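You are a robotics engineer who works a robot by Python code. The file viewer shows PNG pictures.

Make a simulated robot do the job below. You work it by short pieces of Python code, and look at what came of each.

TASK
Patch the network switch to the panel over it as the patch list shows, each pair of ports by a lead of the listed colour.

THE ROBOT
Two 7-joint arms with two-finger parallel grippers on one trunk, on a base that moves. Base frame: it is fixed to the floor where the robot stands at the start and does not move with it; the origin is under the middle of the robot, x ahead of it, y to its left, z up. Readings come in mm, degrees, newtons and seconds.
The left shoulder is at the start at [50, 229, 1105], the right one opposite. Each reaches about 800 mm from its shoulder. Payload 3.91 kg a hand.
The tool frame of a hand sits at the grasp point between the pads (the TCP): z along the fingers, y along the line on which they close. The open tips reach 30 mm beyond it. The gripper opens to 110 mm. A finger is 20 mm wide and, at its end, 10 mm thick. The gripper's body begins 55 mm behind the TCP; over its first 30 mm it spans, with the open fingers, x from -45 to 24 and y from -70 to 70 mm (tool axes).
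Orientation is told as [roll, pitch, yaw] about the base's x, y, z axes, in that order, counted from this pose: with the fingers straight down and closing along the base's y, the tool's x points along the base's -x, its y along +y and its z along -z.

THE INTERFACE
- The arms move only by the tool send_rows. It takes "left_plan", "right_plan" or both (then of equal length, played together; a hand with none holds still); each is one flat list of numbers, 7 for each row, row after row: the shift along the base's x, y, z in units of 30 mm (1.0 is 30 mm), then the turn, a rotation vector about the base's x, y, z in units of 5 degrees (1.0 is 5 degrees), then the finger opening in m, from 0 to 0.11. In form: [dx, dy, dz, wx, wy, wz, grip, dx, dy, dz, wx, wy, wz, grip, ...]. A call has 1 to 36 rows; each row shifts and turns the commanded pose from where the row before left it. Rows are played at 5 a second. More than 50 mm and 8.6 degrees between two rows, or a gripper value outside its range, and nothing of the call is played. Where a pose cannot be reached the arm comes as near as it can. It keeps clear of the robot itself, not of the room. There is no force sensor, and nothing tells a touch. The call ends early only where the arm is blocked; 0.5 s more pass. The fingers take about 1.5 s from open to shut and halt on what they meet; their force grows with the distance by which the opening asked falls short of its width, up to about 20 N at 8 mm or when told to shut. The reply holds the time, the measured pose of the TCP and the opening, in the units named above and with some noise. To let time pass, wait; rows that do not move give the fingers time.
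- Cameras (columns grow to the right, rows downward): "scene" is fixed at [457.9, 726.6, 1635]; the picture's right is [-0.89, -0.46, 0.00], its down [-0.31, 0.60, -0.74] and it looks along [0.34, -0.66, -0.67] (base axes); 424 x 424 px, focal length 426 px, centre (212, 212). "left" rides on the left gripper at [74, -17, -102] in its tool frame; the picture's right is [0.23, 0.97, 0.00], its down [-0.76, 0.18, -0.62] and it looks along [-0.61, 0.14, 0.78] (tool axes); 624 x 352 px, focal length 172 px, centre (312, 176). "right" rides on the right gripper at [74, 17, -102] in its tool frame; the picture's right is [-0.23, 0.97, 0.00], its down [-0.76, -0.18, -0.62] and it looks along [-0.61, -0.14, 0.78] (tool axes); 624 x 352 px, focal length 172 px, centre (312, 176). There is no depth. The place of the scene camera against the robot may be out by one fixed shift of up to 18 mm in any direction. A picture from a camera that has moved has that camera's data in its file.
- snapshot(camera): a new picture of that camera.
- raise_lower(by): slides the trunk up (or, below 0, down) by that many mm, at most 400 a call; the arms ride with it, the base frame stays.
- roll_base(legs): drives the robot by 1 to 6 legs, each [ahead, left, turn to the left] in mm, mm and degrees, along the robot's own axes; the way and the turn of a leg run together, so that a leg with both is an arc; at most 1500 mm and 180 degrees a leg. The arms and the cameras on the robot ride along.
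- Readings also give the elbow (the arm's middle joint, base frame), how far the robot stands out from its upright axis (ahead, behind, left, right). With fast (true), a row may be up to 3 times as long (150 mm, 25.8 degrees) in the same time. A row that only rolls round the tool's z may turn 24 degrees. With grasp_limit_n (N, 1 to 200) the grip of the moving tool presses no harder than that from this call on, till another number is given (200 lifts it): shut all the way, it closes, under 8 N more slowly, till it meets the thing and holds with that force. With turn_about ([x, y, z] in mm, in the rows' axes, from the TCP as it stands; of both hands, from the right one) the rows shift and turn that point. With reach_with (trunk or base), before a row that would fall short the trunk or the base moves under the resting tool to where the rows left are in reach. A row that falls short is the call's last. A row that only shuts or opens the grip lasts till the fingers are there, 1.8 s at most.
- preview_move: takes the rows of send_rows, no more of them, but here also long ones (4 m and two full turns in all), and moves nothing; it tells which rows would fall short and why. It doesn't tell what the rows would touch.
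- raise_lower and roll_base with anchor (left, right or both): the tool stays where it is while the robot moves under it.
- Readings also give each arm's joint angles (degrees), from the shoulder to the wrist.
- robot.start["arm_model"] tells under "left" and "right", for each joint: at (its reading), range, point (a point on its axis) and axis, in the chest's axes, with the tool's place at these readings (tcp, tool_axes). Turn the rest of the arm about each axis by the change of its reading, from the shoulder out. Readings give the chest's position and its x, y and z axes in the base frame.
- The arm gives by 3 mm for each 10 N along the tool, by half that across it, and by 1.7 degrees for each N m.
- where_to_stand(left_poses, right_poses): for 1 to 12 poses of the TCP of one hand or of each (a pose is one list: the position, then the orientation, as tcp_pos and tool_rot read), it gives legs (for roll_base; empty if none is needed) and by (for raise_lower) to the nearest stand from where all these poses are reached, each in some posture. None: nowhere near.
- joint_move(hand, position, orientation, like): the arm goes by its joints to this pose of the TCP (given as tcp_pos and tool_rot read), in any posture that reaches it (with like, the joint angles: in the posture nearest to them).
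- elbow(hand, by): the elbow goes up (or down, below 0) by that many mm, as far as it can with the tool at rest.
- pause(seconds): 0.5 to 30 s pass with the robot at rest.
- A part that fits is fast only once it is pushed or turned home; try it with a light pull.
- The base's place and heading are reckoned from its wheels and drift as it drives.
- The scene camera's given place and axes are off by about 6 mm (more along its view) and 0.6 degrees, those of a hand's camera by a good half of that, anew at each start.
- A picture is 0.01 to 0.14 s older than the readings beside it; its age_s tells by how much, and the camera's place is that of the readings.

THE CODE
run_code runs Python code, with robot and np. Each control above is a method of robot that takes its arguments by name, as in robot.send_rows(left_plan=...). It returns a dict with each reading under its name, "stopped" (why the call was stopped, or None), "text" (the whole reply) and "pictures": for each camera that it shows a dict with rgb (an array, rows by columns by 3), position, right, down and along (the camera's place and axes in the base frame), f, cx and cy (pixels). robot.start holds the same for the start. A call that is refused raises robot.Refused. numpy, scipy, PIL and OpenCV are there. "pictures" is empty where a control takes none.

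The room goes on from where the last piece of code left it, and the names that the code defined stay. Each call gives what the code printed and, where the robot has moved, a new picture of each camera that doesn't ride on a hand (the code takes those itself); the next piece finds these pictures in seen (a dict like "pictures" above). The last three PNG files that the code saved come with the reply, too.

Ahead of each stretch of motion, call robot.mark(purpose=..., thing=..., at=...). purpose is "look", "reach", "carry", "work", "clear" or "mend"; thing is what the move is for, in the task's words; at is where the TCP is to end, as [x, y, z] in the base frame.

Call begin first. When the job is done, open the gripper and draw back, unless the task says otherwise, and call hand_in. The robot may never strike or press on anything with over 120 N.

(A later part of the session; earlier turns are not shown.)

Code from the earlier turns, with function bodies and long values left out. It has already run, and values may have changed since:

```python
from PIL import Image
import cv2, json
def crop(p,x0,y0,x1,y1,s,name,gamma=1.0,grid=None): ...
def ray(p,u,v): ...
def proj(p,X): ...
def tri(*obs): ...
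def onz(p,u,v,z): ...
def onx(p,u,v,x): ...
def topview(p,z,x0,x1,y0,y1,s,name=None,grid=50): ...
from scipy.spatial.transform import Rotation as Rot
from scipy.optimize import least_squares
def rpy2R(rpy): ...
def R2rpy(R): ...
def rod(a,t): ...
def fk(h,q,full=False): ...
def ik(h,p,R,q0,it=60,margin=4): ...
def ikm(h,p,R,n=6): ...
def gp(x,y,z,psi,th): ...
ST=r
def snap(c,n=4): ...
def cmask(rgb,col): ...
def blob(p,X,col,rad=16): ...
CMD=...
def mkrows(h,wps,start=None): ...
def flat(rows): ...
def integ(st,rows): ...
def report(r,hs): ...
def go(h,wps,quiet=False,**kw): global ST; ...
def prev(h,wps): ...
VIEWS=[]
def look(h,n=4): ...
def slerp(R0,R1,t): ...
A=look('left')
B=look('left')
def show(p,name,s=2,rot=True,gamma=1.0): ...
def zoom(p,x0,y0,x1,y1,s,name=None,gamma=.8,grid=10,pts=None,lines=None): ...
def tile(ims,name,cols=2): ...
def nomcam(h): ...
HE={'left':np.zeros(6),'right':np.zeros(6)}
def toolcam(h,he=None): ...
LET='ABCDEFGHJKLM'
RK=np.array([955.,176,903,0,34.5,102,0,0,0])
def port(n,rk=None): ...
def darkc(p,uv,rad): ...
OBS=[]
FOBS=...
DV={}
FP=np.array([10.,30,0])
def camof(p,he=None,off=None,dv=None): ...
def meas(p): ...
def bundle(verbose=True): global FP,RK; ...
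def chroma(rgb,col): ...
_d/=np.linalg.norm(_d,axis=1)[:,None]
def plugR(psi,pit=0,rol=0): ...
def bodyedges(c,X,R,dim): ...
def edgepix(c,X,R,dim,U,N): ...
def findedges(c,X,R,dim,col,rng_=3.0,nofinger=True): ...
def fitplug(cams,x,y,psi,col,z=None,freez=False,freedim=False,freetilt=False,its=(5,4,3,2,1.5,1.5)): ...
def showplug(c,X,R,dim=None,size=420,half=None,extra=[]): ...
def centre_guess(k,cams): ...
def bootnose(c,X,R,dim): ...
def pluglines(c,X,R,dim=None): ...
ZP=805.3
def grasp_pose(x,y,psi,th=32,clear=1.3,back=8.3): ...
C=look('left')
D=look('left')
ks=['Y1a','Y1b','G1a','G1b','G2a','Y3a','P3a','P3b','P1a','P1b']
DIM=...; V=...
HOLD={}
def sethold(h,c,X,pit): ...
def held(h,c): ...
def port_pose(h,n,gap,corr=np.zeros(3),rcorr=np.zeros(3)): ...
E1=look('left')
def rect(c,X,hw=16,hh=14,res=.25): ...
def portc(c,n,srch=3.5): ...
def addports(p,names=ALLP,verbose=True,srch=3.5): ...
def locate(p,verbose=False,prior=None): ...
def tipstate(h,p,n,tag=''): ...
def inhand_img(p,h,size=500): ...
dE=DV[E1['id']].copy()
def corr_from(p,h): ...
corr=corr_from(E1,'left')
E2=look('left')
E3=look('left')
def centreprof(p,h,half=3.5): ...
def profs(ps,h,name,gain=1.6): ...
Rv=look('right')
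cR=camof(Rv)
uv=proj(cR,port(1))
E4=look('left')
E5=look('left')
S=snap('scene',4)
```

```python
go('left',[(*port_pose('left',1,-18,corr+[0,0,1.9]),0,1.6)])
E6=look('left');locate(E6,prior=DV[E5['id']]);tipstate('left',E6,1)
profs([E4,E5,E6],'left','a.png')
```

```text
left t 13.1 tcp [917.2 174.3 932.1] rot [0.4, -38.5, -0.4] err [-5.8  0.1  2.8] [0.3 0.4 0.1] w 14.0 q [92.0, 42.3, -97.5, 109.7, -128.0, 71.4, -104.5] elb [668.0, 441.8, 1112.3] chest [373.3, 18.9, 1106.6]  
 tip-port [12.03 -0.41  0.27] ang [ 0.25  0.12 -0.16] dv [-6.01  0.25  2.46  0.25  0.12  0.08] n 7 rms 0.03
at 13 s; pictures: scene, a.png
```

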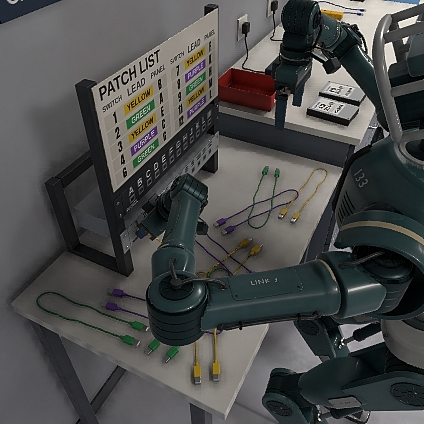

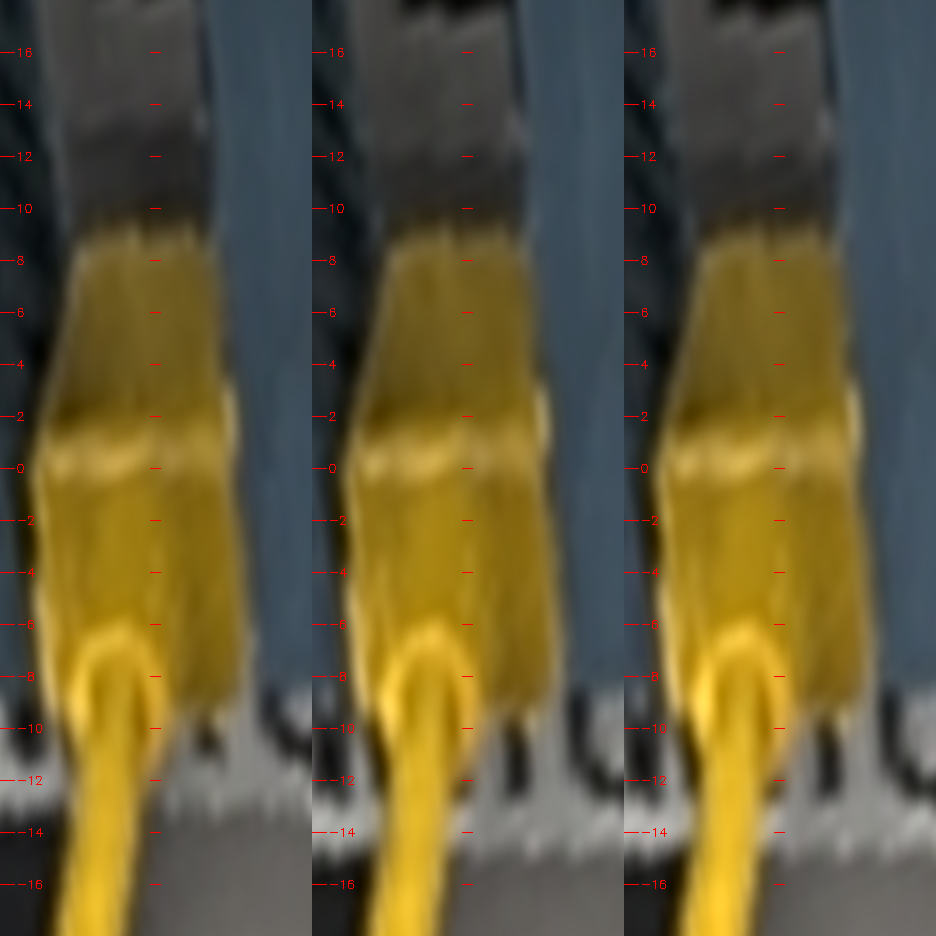

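```python
robot.mark(purpose='work',thing='light pull on the yellow plug in switch port 1',at=[float(x) for x in port_pose('left',1,-10.6,corr)[0]])
go('left',[(*port_pose('left',1,-10.4,corr+[0,0,-0.7]),0,4)])
E7=look('left');locate(E7,prior=dE);tipstate('left',E7,1)
profs([E6,E7],'left','a.png')
```

```text
left t 13.9 tcp [917.  174.5 931.9] rot [0.2, -39.0, -0.3] err [1.6 0.2 0. ] [ 0.2 -0.1  0.1] w 14.0 q [92.0, 42.8, -97.5, 110.7, -128.7, 71.2, -104.0] elb [667.2, 443.6, 1112.9] chest [375.9, 18.5, 1105.9]  
 tip-port [11.81 -0.31  0.4 ] ang [ 0.13 -0.24 -0.26] dv [ 1.22  0.43 -0.28  0.13 -0.24 -0.02] n 7 rms 0.03
at 14 s; pictures: scene, a.png
```

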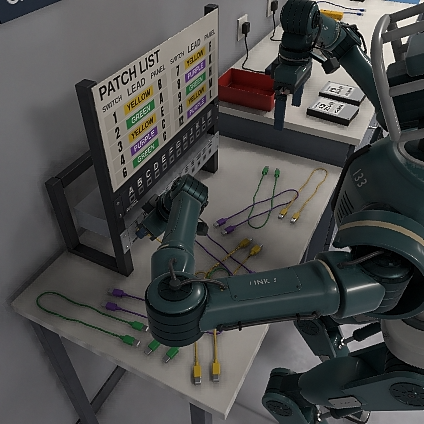

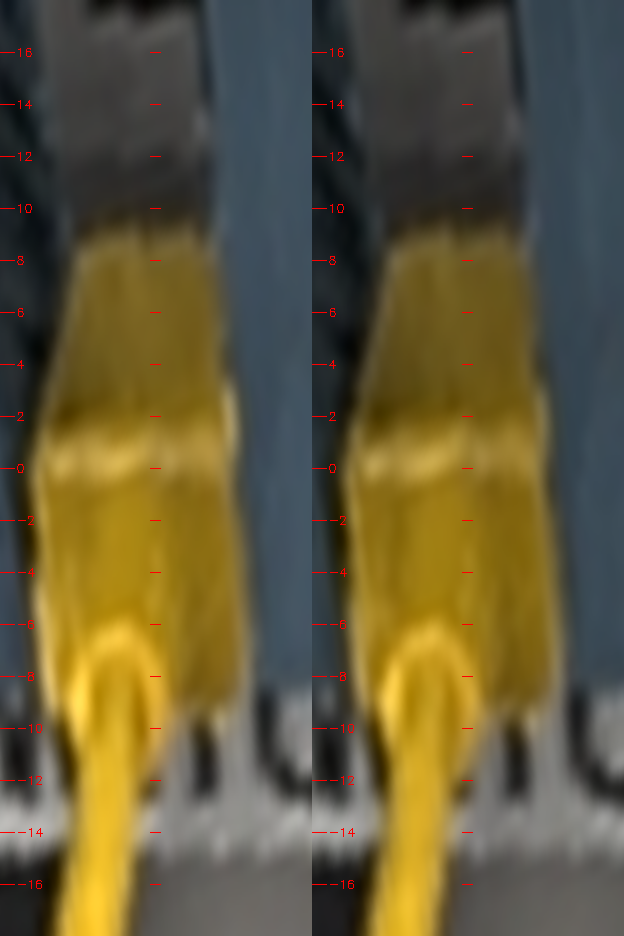

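```python
def handpts(h,g):
    s=1 if h=='left' else -1;w=g*500
    P=[[x,y*(w+t),z] for x in(-10,10) for y in(-1,1) for t in(0,10) for z in(30,0)]
    P+=[[x,y,z] for x in(-45,24) for y in(-70,0,70) for z in(-55,-85)]
    P+=[[x,y,z] for x in(-48,48) for y in(-55,55) for z in(-120,)]
    P+=[[50*np.cos(a),50*np.sin(a),z] for a in np.arange(0,6.28,.8) for z in(-150,-200,-240)]
    P+=[list(np.array([76,-17*s,-110])+28*d) for d in _d]
    return np.array(P)
def clearance(h,p,R,g):
    Q=p+handpts(h,g)@R.T
    lo=np.array([946,-262,800]);hi=np.array([1160,242,1330]);d=np.linalg.norm(np.maximum(0,np.maximum(lo-Q,Q-hi)),axis=1)
    lo=np.array([580,-1500,0]);hi=np.array([1200,-455,960]);d2=np.linalg.norm(np.maximum(0,np.maximum(lo-Q,Q-hi)),axis=1)
    return d.min(),d[16:].min(),(Q[:16,2]-800).min(),(Q[16:,2]-800).min(),d2.min()
def check(h,wps,ikq=True):
    rows,_=mkrows(h,wps);st=CMD[h];q=np.array(ST[h+'_joint angles']);ch=np.array(ST['chest position']);out=[];worst=0
    for r in rows:
        st=integ(st,[r]);out.append(clearance(h,*st))
    out=np.array(out);print(len(rows),'rows; min clear rack(all,body) table(tips,body) bench:',out.min(0).round(0),'at',out.argmin(0))
    for i in range(0,1):
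        r=robot.preview_move(**{h+'_plan':flat(rows[:36])});print(r['text'])
def yawR(psi,th): return rpy2R([0,-th,psi])
pg,Rg=grasp_pose(846.9,382.4,186,th=25)
p0,R0_,_=CMD['left']
W=[(None,None,0.026),(p0-R0_[:,2]*45,R0_,0.026,23),([815,230,985],yawR(35,30),0.028),([790,320,960],yawR(115,25),0.028),([830,385,925],yawR(172,25),0.028),(pg-Rg[:,2]*70,Rg,0.028),(pg,Rg,0.028)]
check('left',W)
```

```text
31 rows; min clear rack(all,body) table(tips,body) bench: [  4.  29.   1.  72. 559.] at [ 0 22 30 30  0]
every row is in reach
at 14 s; pictures: scene
```

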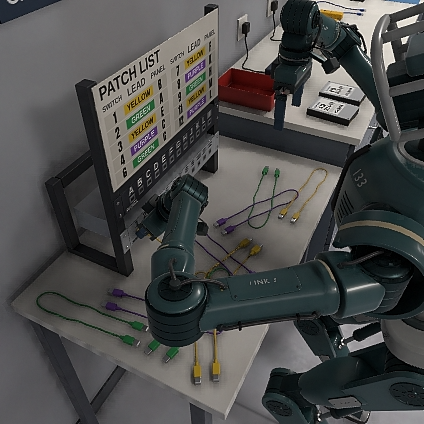

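```python
def mark(purpose,thing,at): robot.mark(purpose=purpose,thing=thing,at=[round(float(x),1) for x in at])
mark('clear','yellow plug in switch port 1',W[2][0])
go('left',W[:3])
F1=look('left');locate(F1);print(DV[F1['id']].round(2),F1.get('nports'));show(F1,'a.png')
```

```text
left t 16.2 tcp [815.5 229.1 986.6] rot [0.0, -30.2, 35.2] err [ 0.5 -0.9  1.6] [ 0.1 -0.2  0.2] w 28.1 q [100.9, 47.1, -92.5, 123.3, -109.2, 101.0, -71.5] elb [648.8, 459.3, 1144.5] chest [374.9, 17.9, 1103.8]  
[ 0.94 -1.16  1.26  0.09 -0.14  0.19] 5
at 16 s; pictures: scene, a.png
```

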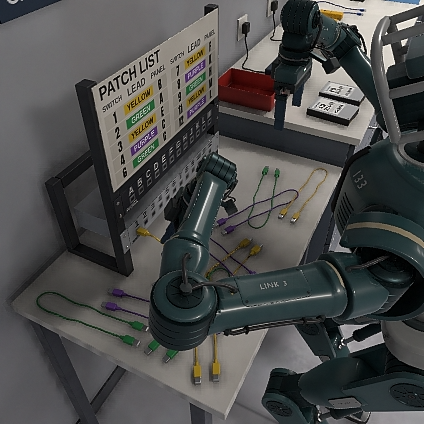

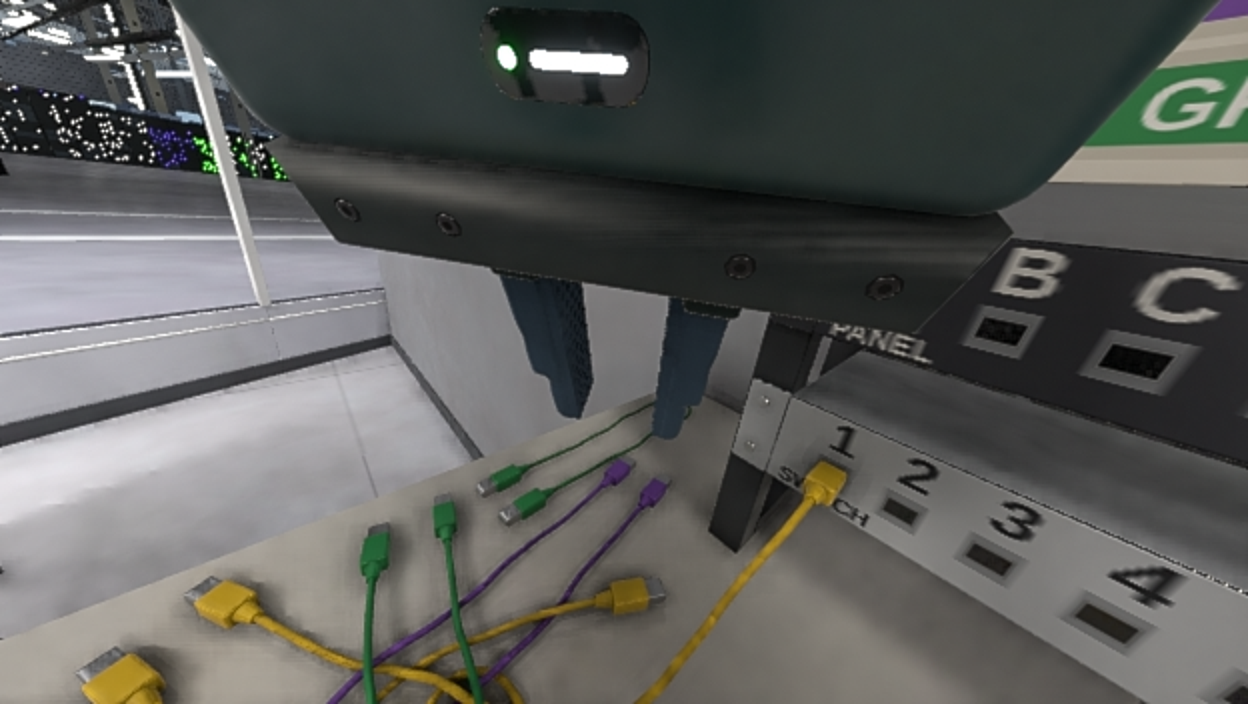

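```python
bundle()
mark('reach','green lead, plug for switch port 2',pg)
go('left',W[3:6])
G=look('left');cG=camof(G)
def fp(cams,x,y,psi,col,z=None,pit=0,sz=1.0,sp=4,sr=2,its=(5,4,3,2,1.5,1.5)):
    """plug pose on the table: x,y,z,psi,pitch,roll; height tied to tilt"""
    v=np.array([x,y,ZP if z is None else z,psi,pit,0.]);v0=v.copy()
    un=lambda v:(v[:3],plugR(v[3],v[4],v[5]),DIM)
    for rg in its:
        E=[findedges(c,*un(v),col,rg) for c in cams]
        def res(v):
            a=un(v);t=np.radians(v[4]);zc=ZP+11*abs(np.sin(t))+13*max(0,np.sin(t)-.12)
            return np.concatenate([((edgepix(c,*a,U,N)-T)*N).sum(1)/.4 for c,(U,N,T) in zip(cams,E) if len(U)]+[[(v[0]-v0[0])/20,(v[1]-v0[1])/20,(v[2]-zc)/sz,(v[3]-v0[3])/20,v[4]/sp,v[5]/sr]])
        s=least_squares(res,v,loss='soft_l1');v=s.x
    n=sum(len(e[0]) for e in E);e=float(np.sqrt((s.fun[:n]**2).mean())*.4) if n else 9
    print('plug',v.round(1),'n',n,'rms',round(e,2));return v
def sp_(c,v,size=500): return showplug(c,v[:3],plugR(*v[3:6]),size=size)
v=fp([cG],846.9,382.4,186,'G',sz=.3);v2=fp([cG,camof(F1),camof(C)],846.9,382.4,186,'G')
tile([sp_(cG,v),sp_(cG,v2)],'a.png');show(G,'b.png')
```

```text
rack [948.66 174.67 907.94  -0.26  34.12 100.32  -0.26   0.03  -0.07] [0.81 0.27 0.67 0.13 0.09 0.26 0.25 0.16 0.06]
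HEl [-4.35 -0.63  4.    0.09  0.05 -0.17] [0.41 0.34 0.9  0.1  0.13 0.1 ]
HEr [ 2.89 -0.87 -5.79 -0.17 -0.1   0.17] [2.13 2.03 2.26 0.21 0.29 0.22]
FP [ 9.7  29.08  0.71]
0 rms 0.06 dv [ 0.48 -0.08  0.12 -0.11 -0.06  0.05]
1 rms 0.06 dv [-0.1  -0.03  0.17  0.04 -0.02 -0.03]
2 rms 0.06 dv [-0.21 -1.02  0.07 -0.12  0.06 -0.18]
3 rms 0.05 dv [ 0.29  0.18 -0.37  0.12  0.11  0.15]
4 rms 0.03 dv [ 0.38  0.1  -0.42  0.17  0.13  0.21]
6 rms 0.1 dv [ 1.13  0.6  -0.4   0.11 -0.06  0.09]
7 rms 0.06 dv [ 0.21  0.19 -0.36  0.04  0.03 -0.02]
8 rms 0.05 dv [-0.99  0.14 -0.47  0.02  0.06 -0.13]
10 rms 0.09 dv [-2.44 -0.05  0.19  0.03  0.06 -0.15]
11 rms 0.07 dv [-1.75  0.    1.1   0.04 -0.11 -0.12]
12 rms 0.09 dv [-3.06 -0.04  1.04  0.04 -0.09 -0.15]
13 rms 0.1 dv [ 2.75  0.27 -0.78  0.12 -0.03  0.13]
14 rms 0.08 dv [ 2.04 -0.44  0.45 -0.03 -0.21  0.12]
left t 20.9 tcp [891.8 388.7 895.8] rot [0.1, -24.8, -173.7] err [ 2.   1.8 -0.3] [-0.1 -0.2  0.3] w 28.1 q [96.2, 39.0, -113.0, 51.6, -67.0, 102.1, 16.3] elb [677.3, 427.4, 1120.2] chest [374.6, 18.1, 1104.2]  
plug [840.4 382.2 805.7 184.5   2.1  -0.4] n 36 rms 0.15
plug [844.4 382.2 806.1 182.3   1.8  -0.1] n 119 rms 0.67
at 21 s; pictures: scene, a.png, b.png
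```

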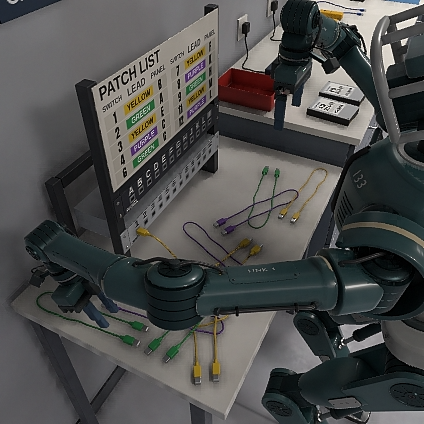

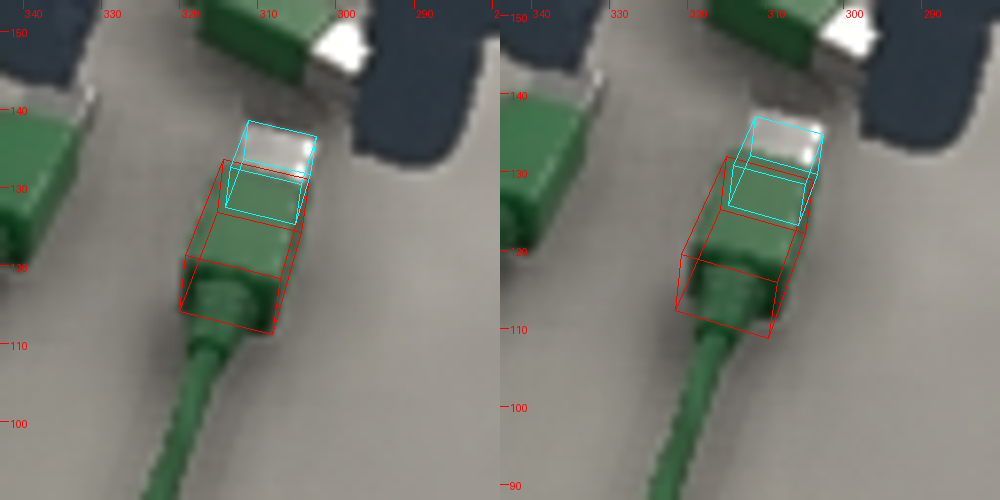

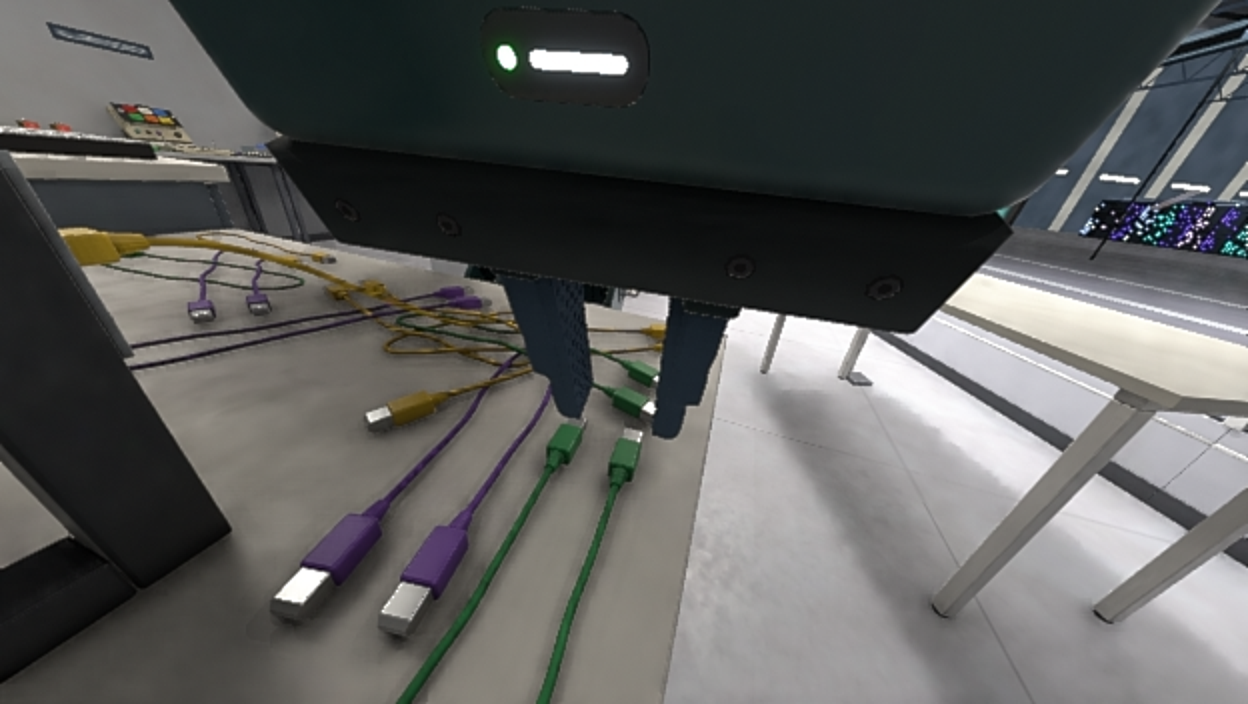

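```python
for q in(E2,E3,E4,E5,E6,E7): q['loaded']=True
def dvprior(p):
    ms=meas(p);e=np.mean([np.r_[t-p['cmd'][0],np.degrees(Rot.from_matrix(R@p['cmd'][1].T).as_rotvec())] for t,R in ms],0);return e
LM={}   # landmarks: name -> dict(v, views)
def bundle(verbose=True,rounds=2):
    global RK,FP,DIM,ZP
    ids=sorted(({o[0] for o in OBS}|{i for l in LM.values() for i in l['views']})-{p['id'] for p in VIEWS if p.get('loaded') or p.get('skip')});ix={v:i for i,v in enumerate(ids)}
    by={v:[o for o in OBS if o[0]==v] for v in ids};ks=list(LM);pr={v:dvprior(VIEWS[v]) for v in ids}
    for rd in range(rounds):
        cs={v:camof(VIEWS[v]) for v in ids}
        ED={v:[(j,findedges(cs[v],LM[k]['v'][:3],plugR(*LM[k]['v'][3:]),DIM,k[0],3 if rd==0 else 1.5)) for j,k in enumerate(ks) if v in LM[k]['views']] for v in ids}
        x0=np.r_[RK,HE['left'],HE['right'],FP,DIM,ZP,np.concatenate([DV.get(v,np.zeros(6)) for v in ids]),np.ravel([LM[k]['v'] for k in ks])];n0=28;n1=n0+6*len(ids)
        def res(x,parts=False):
            rk=x[:9];he={'left':x[9:15],'right':x[15:21]};fp_=x[21:24];dim=x[24:27];dv=x[n0:n1].reshape(-1,6);lm=x[n1:].reshape(-1,6);r=[];rr=[]
            Rk=Rot.from_euler('xz',[rk[8],rk[3]],degrees=True).as_matrix();Rl=[plugR(*l[3:]) for l in lm]
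            for v in ids:
                p=VIEWS[v];c=camof(p,he[p['cam']],None,dv[ix[v]]);e=np.zeros(1);e2=[np.zeros(1)]
                if by[v]:
                    L=np.array([[rk[6],rk[7]-LET.index(o[1])*rk[4],rk[5]] if isinstance(o[1],str) else [0,-(o[1]-1)*rk[4],0] for o in by[v]])
                    e=proj(c,rk[:3]+L@Rk.T)-np.array([o[2] for o in by[v]]);r.append(e.ravel()/.12)
                for j,(U,N,T) in ED[v]:
                    if len(U): e2.append(((edgepix(c,lm[j,:3],Rl[j],dim,U,N)-T)*N).sum(1));r.append(e2[-1]/.9)
                rr.append((e,np.concatenate(e2)));r.append((dv[ix[v]]-.6*pr[v])/[.55,.55,.55,.11,.11,.11])
            for h in he:
                r.append(he[h]/[3,3,3,.35,.35,.35]);c=toolcam(h,he[h])
                for w,sy,sx,uv in FOBS[h]: r.append((proj(c,[sx*fp_[0],sy*(w/2+fp_[2]),fp_[1]])-uv)/.3)
            r.append((fp_-[10,30,0])/[.5,.7,.5]);r.append(rk[[6,7,8]]/[1.,.3,.05]);r.append((dim-[22.7,14.15,10.8])/.5)
            for l in lm: r.append([(l[2]-x[27])/.4,l[4]/1.,l[5]/.7])
            r.append([(x[27]-805)/5])
            return rr if parts else np.concatenate(r)
        s=least_squares(res,x0,loss='soft_l1',f_scale=2,max_nfev=12)
        x=s.x;RK=x[:9];HE['left']=x[9:15];HE['right']=x[15:21];FP=x[21:24];DIM=x[24:27];ZP=x[27]
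        for v in ids: DV[v]=x[n0+6*ix[v]:n0+6+6*ix[v]]
        for j,k in enumerate(ks): LM[k]['v']=x[n1+6*j:n1+6*j+6]
    sd=np.sqrt(np.diag(np.linalg.inv(s.jac.T@s.jac)))
    if verbose:
        print('rack',RK.round(2),sd[:9].round(2));print('HEl',HE['left'].round(2),sd[9:15].round(2));print('HEr',HE['right'].round(2),sd[15:21].round(2));print('FP',FP.round(2),'DIM',DIM.round(2),'ZP',ZP.round(2),sd[27].round(2))
        for v,(e,e2) in zip(ids,res(x,True)): print(v,'rms',np.sqrt((e**2).mean()).round(2),np.sqrt((e2**2).mean()).round(2),len(e2),'dv',DV[v].round(2),'read',pr[v].round(1))
        for k in ks: print(k,LM[k]['v'].round(1))
bundle(False,1)
for k,vs in {'G1a':[A,B,E1,F1,G],'G1b':[A,B,C,E1,F1,G],'P1a':[A,B,C,E1,F1,G],'P1b':[A,B,C,E1,F1,G],'P3a':[A,B,C],'P3b':[A,B,C]}.items():
    w=V[ks.index(k)];LM[k]=dict(v=np.array([w[0],w[1],805,w[2],0,0.]),views=[q['id'] for q in vs])
bundle(True,3)
cG=camof(G);tile([sp_(cG,LM[k]['v'],400) for k in('G1a','G1b','P1a','P1b')],'a.png')
```

```text
rack [946.18 175.6  908.97  -0.11  33.95  99.87  -0.09   0.    -0.01] [0.54 0.36 0.63 0.12 0.07 0.21 0.16 0.11 0.04]
HEl [-4.33 -0.91  3.94  0.06  0.04 -0.34] [0.36 0.31 0.64 0.08 0.09 0.1 ]
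HEr [ 3.22  0.73 -5.66 -0.19 -0.08  0.1 ] [2.01 1.63 2.01 0.16 0.29 0.18]
FP [ 9.7  29.08  0.74] DIM [22.71 13.87 10.92] ZP 806.25 0.63
0 rms 0.05 0.0 1 dv [ 0.13  0.17 -0.34 -0.09  0.11  0.02] read [-0.4  0.3 -0.1  0.   0.1 -0. ]
1 rms 0.04 0.0 1 dv [ 0.02  0.25  0.18  0.01  0.05 -0.03] read [ 0.2  0.4  0.1 -0.   0.1 -0. ]
2 rms 0.05 0.26 148 dv [-0.86 -0.93  0.47 -0.03  0.16 -0.22] read [-0.8 -0.8  0.3  0.   0.2 -0.2]
3 rms 0.02 0.19 174 dv [ 0.49  0.55 -0.29  0.12  0.13 -0.03] read [ 0.6  0.3 -0.2  0.1  0.2 -0.1]
4 rms 0.02 0.18 195 dv [-0.45  0.2  -0.14  0.14  0.17  0.13] read [ 0.   0.2 -0.2  0.2  0.3  0.2]
6 rms 0.05 0.16 248 dv [ 0.31  1.48 -0.    0.19 -0.12 -0.07] read [ 1.2  1.8 -0.1  0.1 -0.  -0.1]
14 rms 0.03 0.19 90 dv [ 0.65 -0.04  0.98  0.09 -0.11  0.2 ] read [ 0.5 -0.4  0.8  0.1 -0.1  0.2]
15 rms 0.0 0.2 184 dv [ 1.36  0.28 -0.95 -0.05 -0.13  0.26] read [ 1.4  1.5 -0.6 -0.1 -0.2  0.4]
G1a [844.  382.5 806.1 185.   -0.2   0.1]
G1b [846.8 344.6 806.2 184.7  -0.2  -0.1]
P1a [930.6 329.3 806.5  10.2   0.1   0.1]
P1b [940.1 291.  806.3  10.9   0.2  -0. ]
P3a [829.  -37.1 806.1  66.1  -0.    0. ]
P3b [795.8 -20.1 806.3  66.5   0.2  -0.1]
at 21 s; pictures: a.png
```

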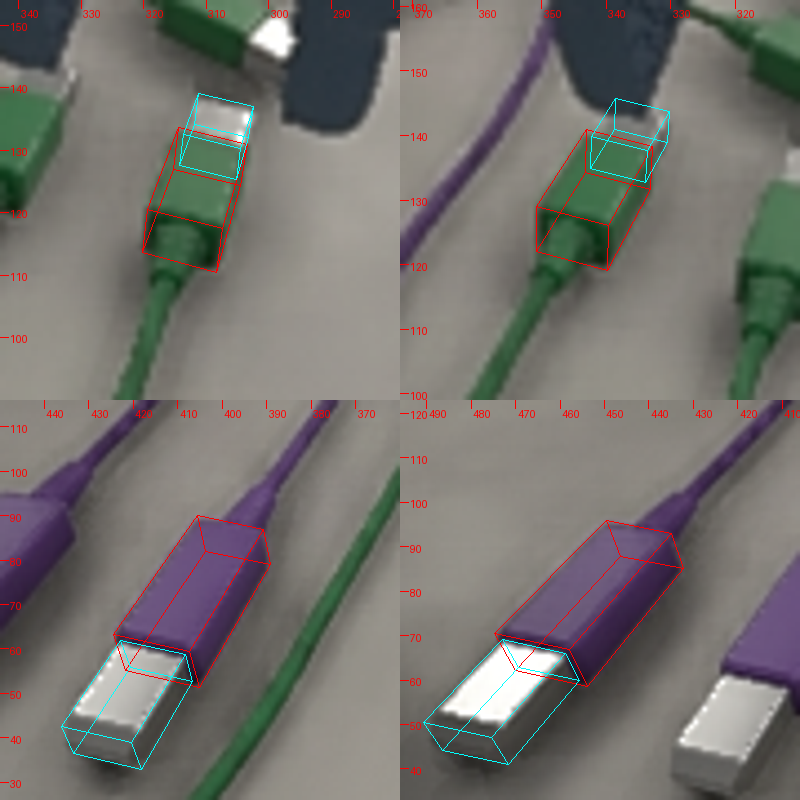

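```python
ZT=ZP-5.45
vy=fp([camof(A),camof(B),camof(C)],838,199.7,-24,'Y',pit=7,sp=10,sz=2)
sethold('left',camof(C),vy[:3],vy[4])
for q in(E1,E4,E6,E7):
    d=DV[q['id']].copy()
    if q.get('loaded'): locate(q,prior=d)
    tipstate('left',q,1)
v=LM['G1a']['v']
pg,Rg=grasp_pose(v[0],v[1],v[3],th=25,clear=1.2);pg=pg-DV[G['id']][:3]*.7
go('left',[(pg-Rg[:,2]*18,Rg,0.028,28),(pg,Rg,0.028,9)])
H1=look('left');DV[H1['id']]=.6*dvprior(H1);cH=camof(H1)
v2=fp([cH],v[0],v[1],v[3],'G',sz=.3)
tile([sp_(cH,v),sp_(cH,v2)],'a.png')
```

```text
plug [838.5 200.  807.9 -24.8   6.7  -1.1] n 100 rms 0.26
hold [ 0.68 -0.3  28.27] th 38.5
 tip-port [-12.2    1.76   0.66] ang [ 0.19 -0.47 -0.21] dv [ 0.31  1.48 -0.    0.19 -0.12 -0.07] n None rms 0
 tip-port [ 8.98 -0.43  0.11] ang [ 0.25 -0.06 -0.24] dv [-4.7   0.97  1.31  0.25  0.29  0.  ] n 8 rms 0.04
 tip-port [13.06 -0.44  0.03] ang [ 0.25 -0.25 -0.28] dv [-5.2   1.    2.09  0.26  0.1  -0.04] n 7 rms 0.03
 tip-port [12.65 -0.33  0.24] ang [ 0.16 -0.55 -0.32] dv [ 1.88  1.14 -0.52  0.16 -0.21 -0.08] n 7 rms 0.04
left t 22.2 tcp [858.3 382.5 834.6] rot [0.0, -24.8, -174.8] err [ 1.7 -1.   0.6] [ 0.  -0.2  0.2] w 28.1 q [92.4, 44.2, -115.5, 63.1, -68.3, 93.0, 20.0] elb [658.4, 449.6, 1103.5] chest [376.0, 19.2, 1104.7]  
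plug [844.5 383.  806.4 184.7  -0.5  -1.5] n 49 rms 0.17
at 22 s; pictures: scene, a.png
```

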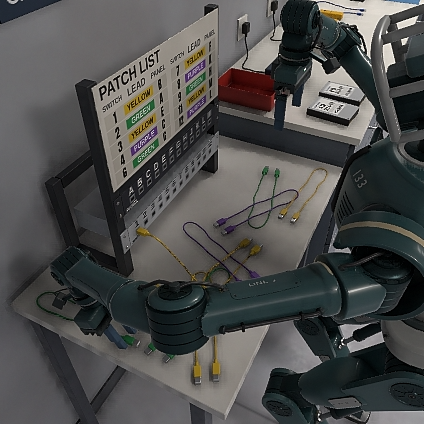

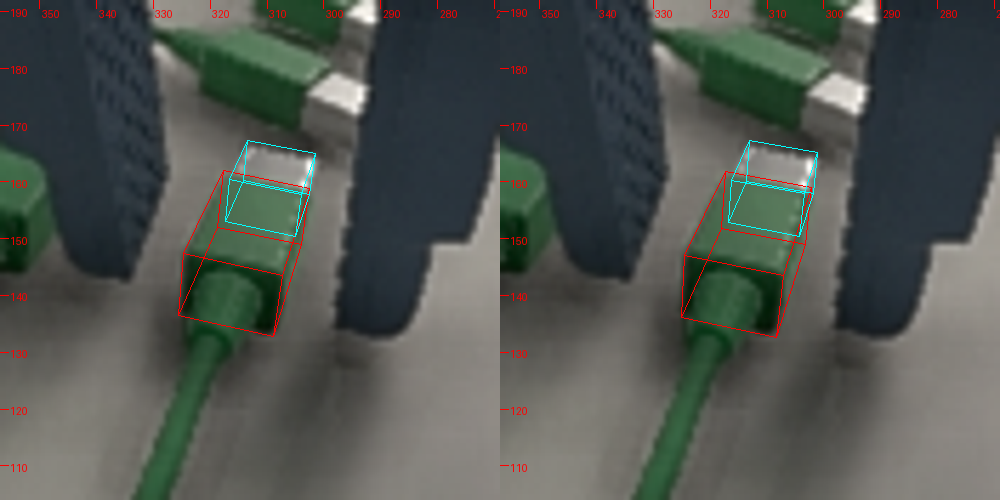

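```python
YC={'left':-0.35,'right':0.0}
def sethold(h,c,X,pit):
    Xt=c['tR'].T@(np.array(X)-c['tp']);th=-R2rpy(c['tR'])[1]
    HOLD[h]=dict(X=np.array([Xt[0],YC[h],Xt[2]]),th=th+pit,y=Xt[1]);print('hold',Xt.round(2),'th',round(th+pit,1))
sethold('left',cH,v2[:3],0.0)
pp,Rp=port_pose('left',2,12,np.array([.3,1.2,0]))
p0,R0_,_=CMD['left']
W=[(None,None,0.0),(p0+[-4,0,30],R0_,0,15),([815,375,925],yawR(170,25),0),([785,290,965],yawR(105,25),0),([815,185,970],yawR(30,25),0),(pp+[-25,3,6],Rp,0,30),(pp,Rp,0,13)]
check('left',W)
```

```text
hold [-0.08 -0.33 30.32] th 24.9
31 rows; min clear rack(all,body) table(tips,body) bench: [ 28.  30.   3.  74. 526.] at [30  9  0  0 30]
every row is in reach
at 22 s; pictures: scene
```

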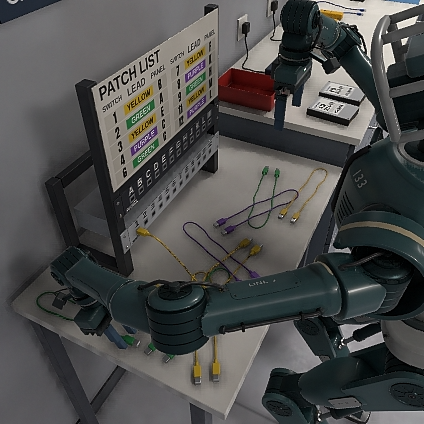

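```python
go('left',W[:1])
H2=look('left')
if 13<ST['left_grip_width']<15.5:
    mark('carry','green lead to switch port 2',port_pose('left',2,-13)[0])
    go('left',W[1:])
    I1=look('left');locate(I1,prior=.6*dvprior(I1));tipstate('left',I1,2)
    profs([H1,H2,I1],'left','a.png');show(I1,'b.png')
```

```text
left t 22.7 tcp [858.2 382.5 834.6] rot [0.0, -24.8, -174.8] err [ 1.6 -1.   0.6] [ 0.  -0.2  0.2] w 14.2 q [92.4, 44.2, -115.4, 63.1, -68.3, 93.0, 20.0] elb [658.4, 449.6, 1103.5] chest [376.0, 19.2, 1104.7]  
left t 29.2 tcp [898.  141.2 935.2] rot [0.1, -24.6, 0.0] err [ 1.3  0.3 -1.2] [0.1 0.3 0.2] w 14.1 q [104.1, 33.8, -107.4, 104.0, -105.0, 70.0, -105.7] elb [686.2, 404.5, 1167.5] chest [374.9, 18.7, 1107.1]  
 tip-port [-12.2   -1.27  -1.45] ang [-0.05  0.07  0.08] dv [ 0.13 -0.17 -1.4  -0.05  0.07  0.19] n 8 rms 0.03
at 29 s; pictures: scene, a.png, b.png
```

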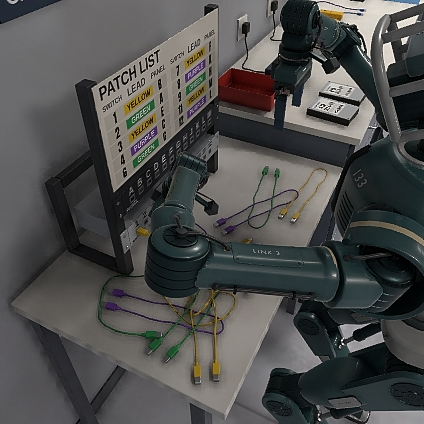

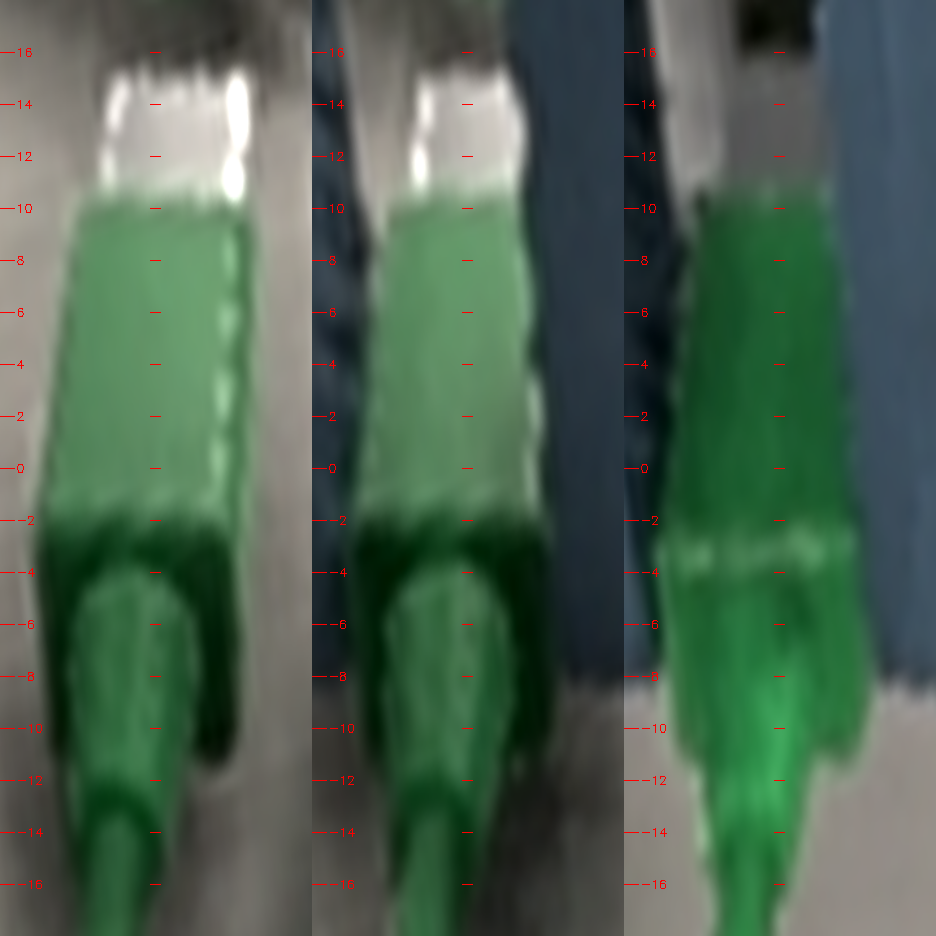

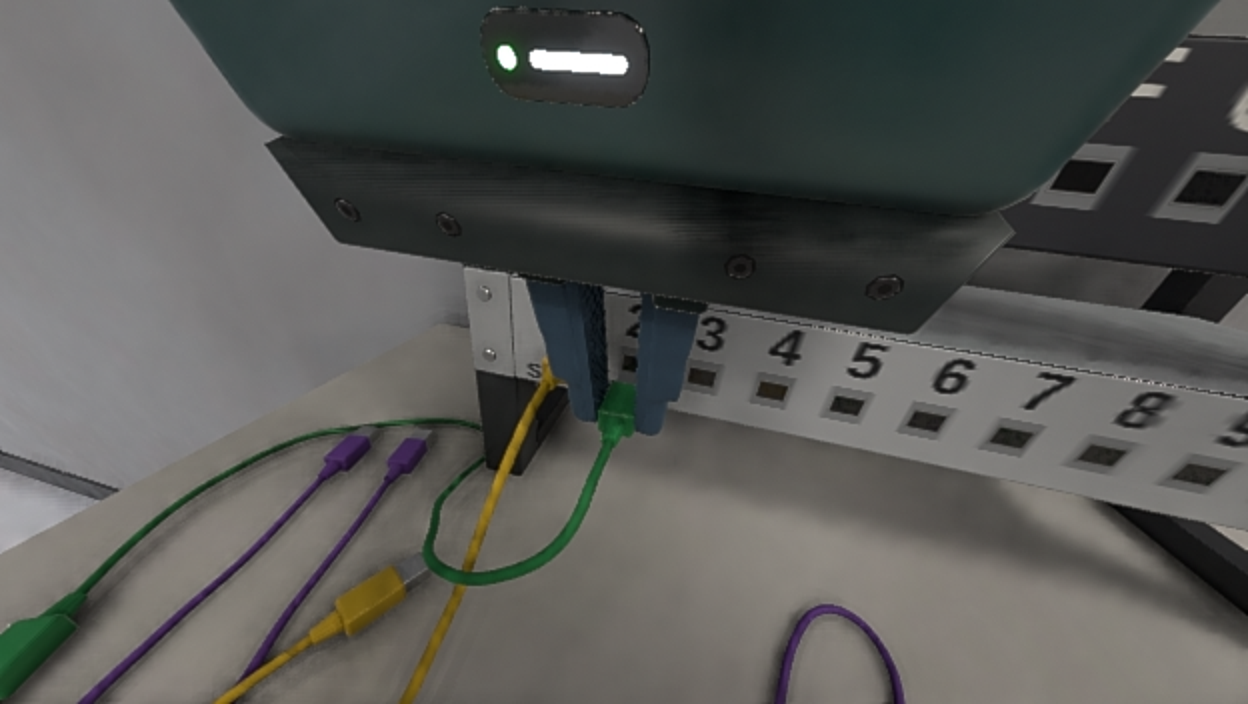

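```python
SEAT=13.0
NAME={'Y':'yellow','G':'green','P':'purple'}
def pname(n): return f'switch port {n}' if not isinstance(n,str) else f'panel port {n}'
def insert(h,n,col,view,bias=(0,0,0),over=5.6):
    global INS
    corr=corr_from(view,h)-np.array(bias);d0=DV[view['id']].copy();t=np.radians(HOLD[h]['th'])
    cxx=.3*np.sin(t)**2+.15*np.cos(t)**2;cxz=.15*np.sin(t)*np.cos(t)
    P=lambda depth,F:port_pose(h,n,-depth,corr+[0,0,F*cxz])
    INS=dict(h=h,n=n,corr=corr,P=P,cxx=cxx,d0=d0,views=[view],col=col)
    mark('work',f'press the {NAME[col]} plug into {pname(n)}',P(SEAT,0)[0])
    r=go(h,[(*P(-3,0),0,6),(*P(2,0),0,2.6),(*P(7.5,8),0,2.8)],quiet=True)
    a=look(h);a['loaded']=True;locate(a,prior=d0+[-1.5,0,.5,0,0,0]);e=tipstate(h,a,n,'fed');INS['views'].append(a)
    if r['stopped'] or e[0]<4.0: print('CHECK: not in');return False
    return press(h,n,col)
def press(h,n,col,F=29):
    P=INS['P'];d0=INS['d0'];cxx=INS['cxx']
    r=go(h,[(*P(13,20),0,2.8),(*P(SEAT+F*cxx,25),0,2.6)],quiet=True)
    a=look(h);a['loaded']=True;locate(a,prior=d0+[-5,0,1.5,0,0,0]);e=tipstate(h,a,n,'home');INS['views'].append(a);INS['home']=e
    if r['stopped'] or e[0]<SEAT-1.3: print('CHECK: not home');return False
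    return pull(h,n,col)
def pull(h,n,col):
    P=INS['P'];d0=INS['d0'];cxx=INS['cxx'];e=INS['home']
    mark('work',f'light pull on the {NAME[col]} plug in {pname(n)}',P(e[0]-1.5,0)[0])
    p,R=P(e[0]-.25-7*cxx,-7);p=p+[0,e[1]*.7,e[2]*.7]
    r=go(h,[(p,R,0,4)],quiet=True)
    a=look(h);a['loaded']=True;locate(a,prior=d0+[1.3,0,-.4,0,0,0]);e2=tipstate(h,a,n,'pull');INS['views'].append(a)
    ok=e2[0]>e[0]-.7;print('HOLDS' if ok else 'CHECK: came back',round(e[0]-e2[0],2),'t',r['clock'],'w',r[h+'_grip_width']);return ok
insert('left',2,'G',I1)
profs(INS['views'],'left','a.png')
```

```text
fed tip-port [-0.83  1.59 -0.78] ang [0.09 1.13 0.34] dv [-7.68  1.12 -1.02  0.09  1.13  0.46] n 7 rms 0.03
CHECK: not in
at 31 s; pictures: scene, a.png
```

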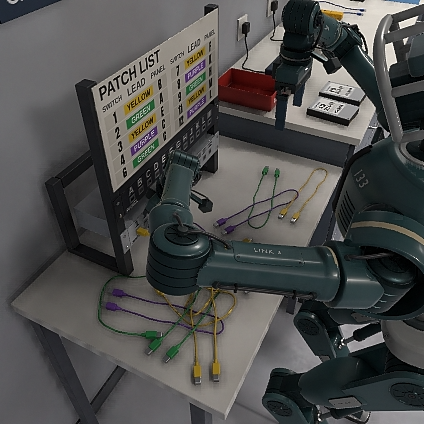

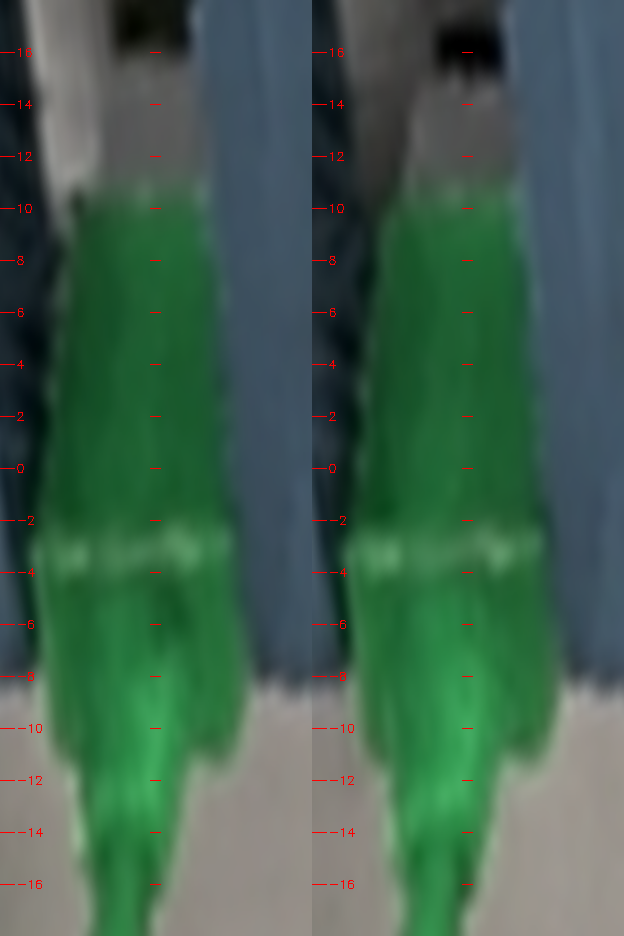

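```python
for q in(I1,INS['views'][1]):
    print([( (t-q['cmd'][0]).round(1)) for t,R in meas(q)],q['sd'].round(2))
mark('mend','green plug at switch port 2',INS['P'](-3,0)[0])
p,R=INS['P'](-3,0)
go('left',[(p+[0,-.8,0],R,0,6)])
I2=look('left');locate(I2,prior=.6*dvprior(I2));tipstate('left',I2,2)
I3=look('left');locate(I3,prior=.6*dvprior(I3));tipstate('left',I3,2)
profs([I1,INS['views'][1],I2],'left','a.png')
```

```text
[array([ 1.8, -0.2, -2. ]), array([ 1.3,  0.3, -1.2])] [0. 0. 0.]
[array([-7.2,  1. , -1.7]), array([-7.1,  1. , -1.6])] [0. 0. 0.]
left t 31.6 tcp [907.2 142.2 936.5] rot [0.0, -24.8, 0.2] err [ 1.3  0.8 -1.4] [-0.   0.1  0.3] w 14.1 q [103.7, 33.4, -107.0, 101.6, -104.5, 69.7, -107.6] elb [688.5, 402.6, 1163.6] chest [374.2, 19.2, 1107.5]  
 tip-port [-1.57  0.7  -0.54] ang [-0.04 -0.03  0.16] dv [ 1.51  1.18 -1.97 -0.04 -0.03  0.28] n 7 rms 0.03
 tip-port [-1.57  0.7  -0.53] ang [-0.04 -0.03  0.16] dv [ 1.51  1.18 -1.97 -0.04 -0.03  0.27] n 7 rms 0.03
at 32 s; pictures: scene, a.png
```

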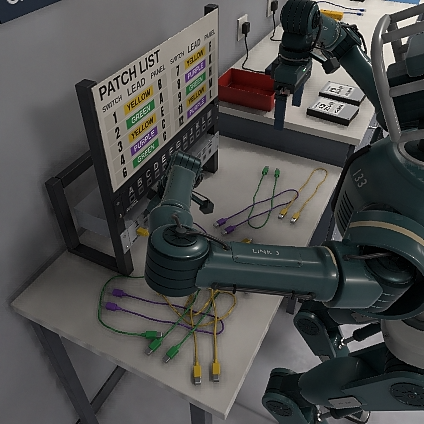

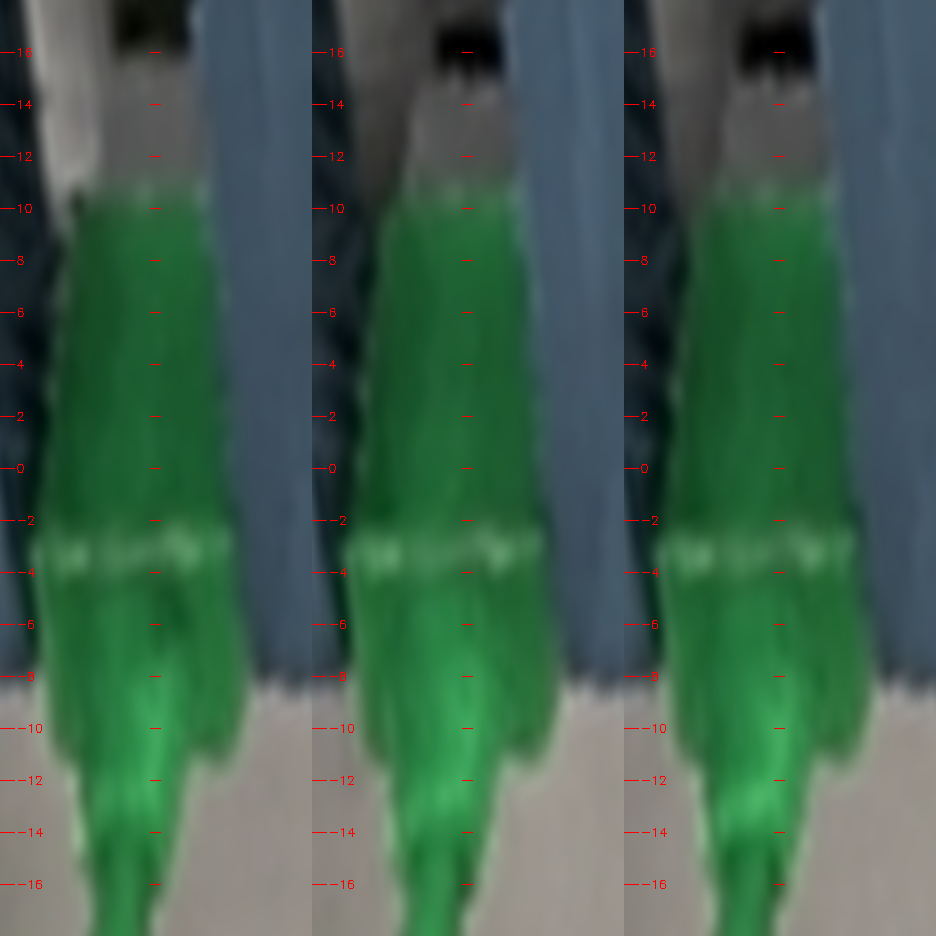

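```python
def insert(h,n,col,view,bias=(0,0,0)):
    global INS
    corr=corr_from(view,h)-np.array(bias);d0=DV[view['id']].copy();t=np.radians(HOLD[h]['th'])
    cxx=.3*np.sin(t)**2+.15*np.cos(t)**2;cxz=.15*np.sin(t)*np.cos(t)
    P=lambda depth,F:port_pose(h,n,-depth,corr+[0,0,F*cxz])
    INS=dict(h=h,n=n,corr=corr,P=P,cxx=cxx,d0=d0,views=[view],col=col)
    mark('work',f'press the {NAME[col]} plug into {pname(n)}',P(SEAT,0)[0])
    r=go(h,[(*P(-1.6,0),0,2),(*P(1,0),0,1.4),(*P(6,6),0,2.6)],quiet=True)
    a=look(h);a['loaded']=True;locate(a,prior=d0+[-1.,0,.3,0,0,0]);e=tipstate(h,a,n,'fed');INS['views'].append(a)
    if r['stopped'] or e[0]<2.8: print('CHECK: not in');return False
    return press(h,n,col)
I1['skip']=True
insert('left',2,'G',I3)
profs(INS['views'],'left','a.png')
```

```text
fed tip-port [ 2.42 -0.39  0.72] ang [-0.04  0.07  0.07] dv [-2.03  0.75 -0.85 -0.04  0.07  0.18] n 7 rms 0.02
CHECK: not in
at 33 s; pictures: scene, a.png
```

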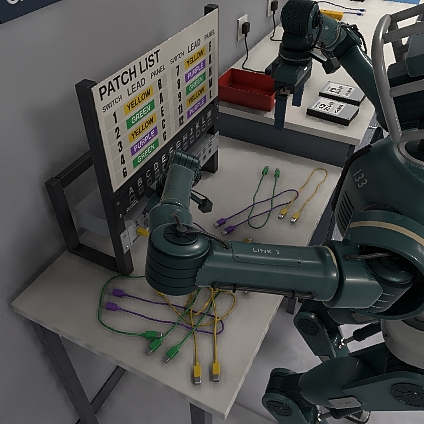

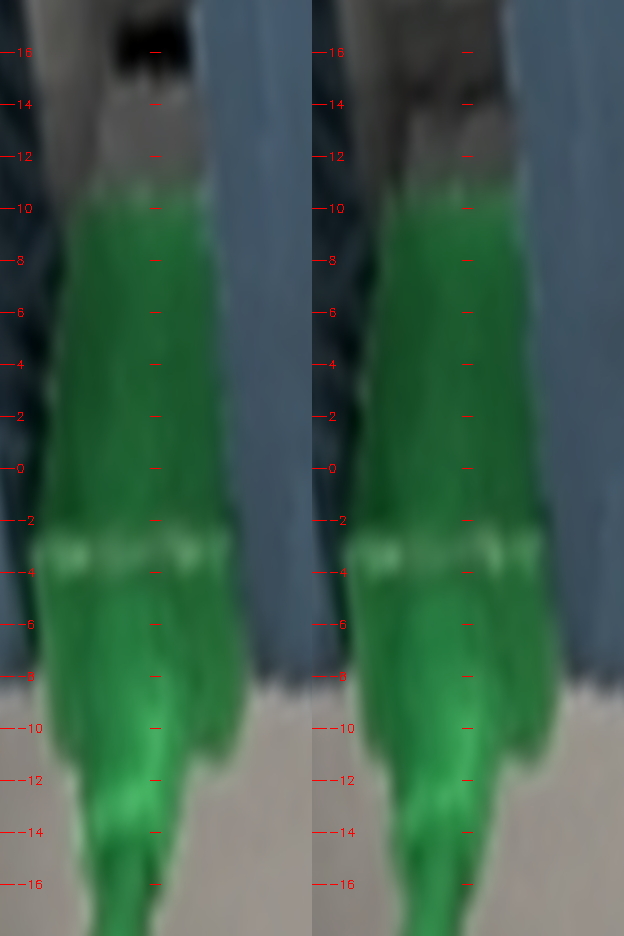

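```python
p,R=INS['P'](9,24)
go('left',[(p+[0,-.3,0],R,0,1.6)])
a=look('left');a['loaded']=True;locate(a,prior=DV[INS['views'][-1]['id']]);tipstate('left',a,2);INS['views'].append(a)
profs(INS['views'],'left','a.png')
```

```text
left t 33.5 tcp [914.1 140.9 936.5] rot [0.0, -24.6, 0.2] err [-2.4  0.4 -0.5] [-0.   0.3  0.3] w 14.1 q [103.4, 32.4, -106.7, 99.4, -103.8, 69.7, -108.9] elb [689.7, 398.5, 1163.1] chest [372.7, 17.8, 1106.2]  
 tip-port [ 5.58 -0.52  0.71] ang [-0.02  0.11  0.24] dv [-1.84  0.79  0.19 -0.02  0.11  0.36] n 7 rms 0.02
at 33 s; pictures: scene, a.png
```

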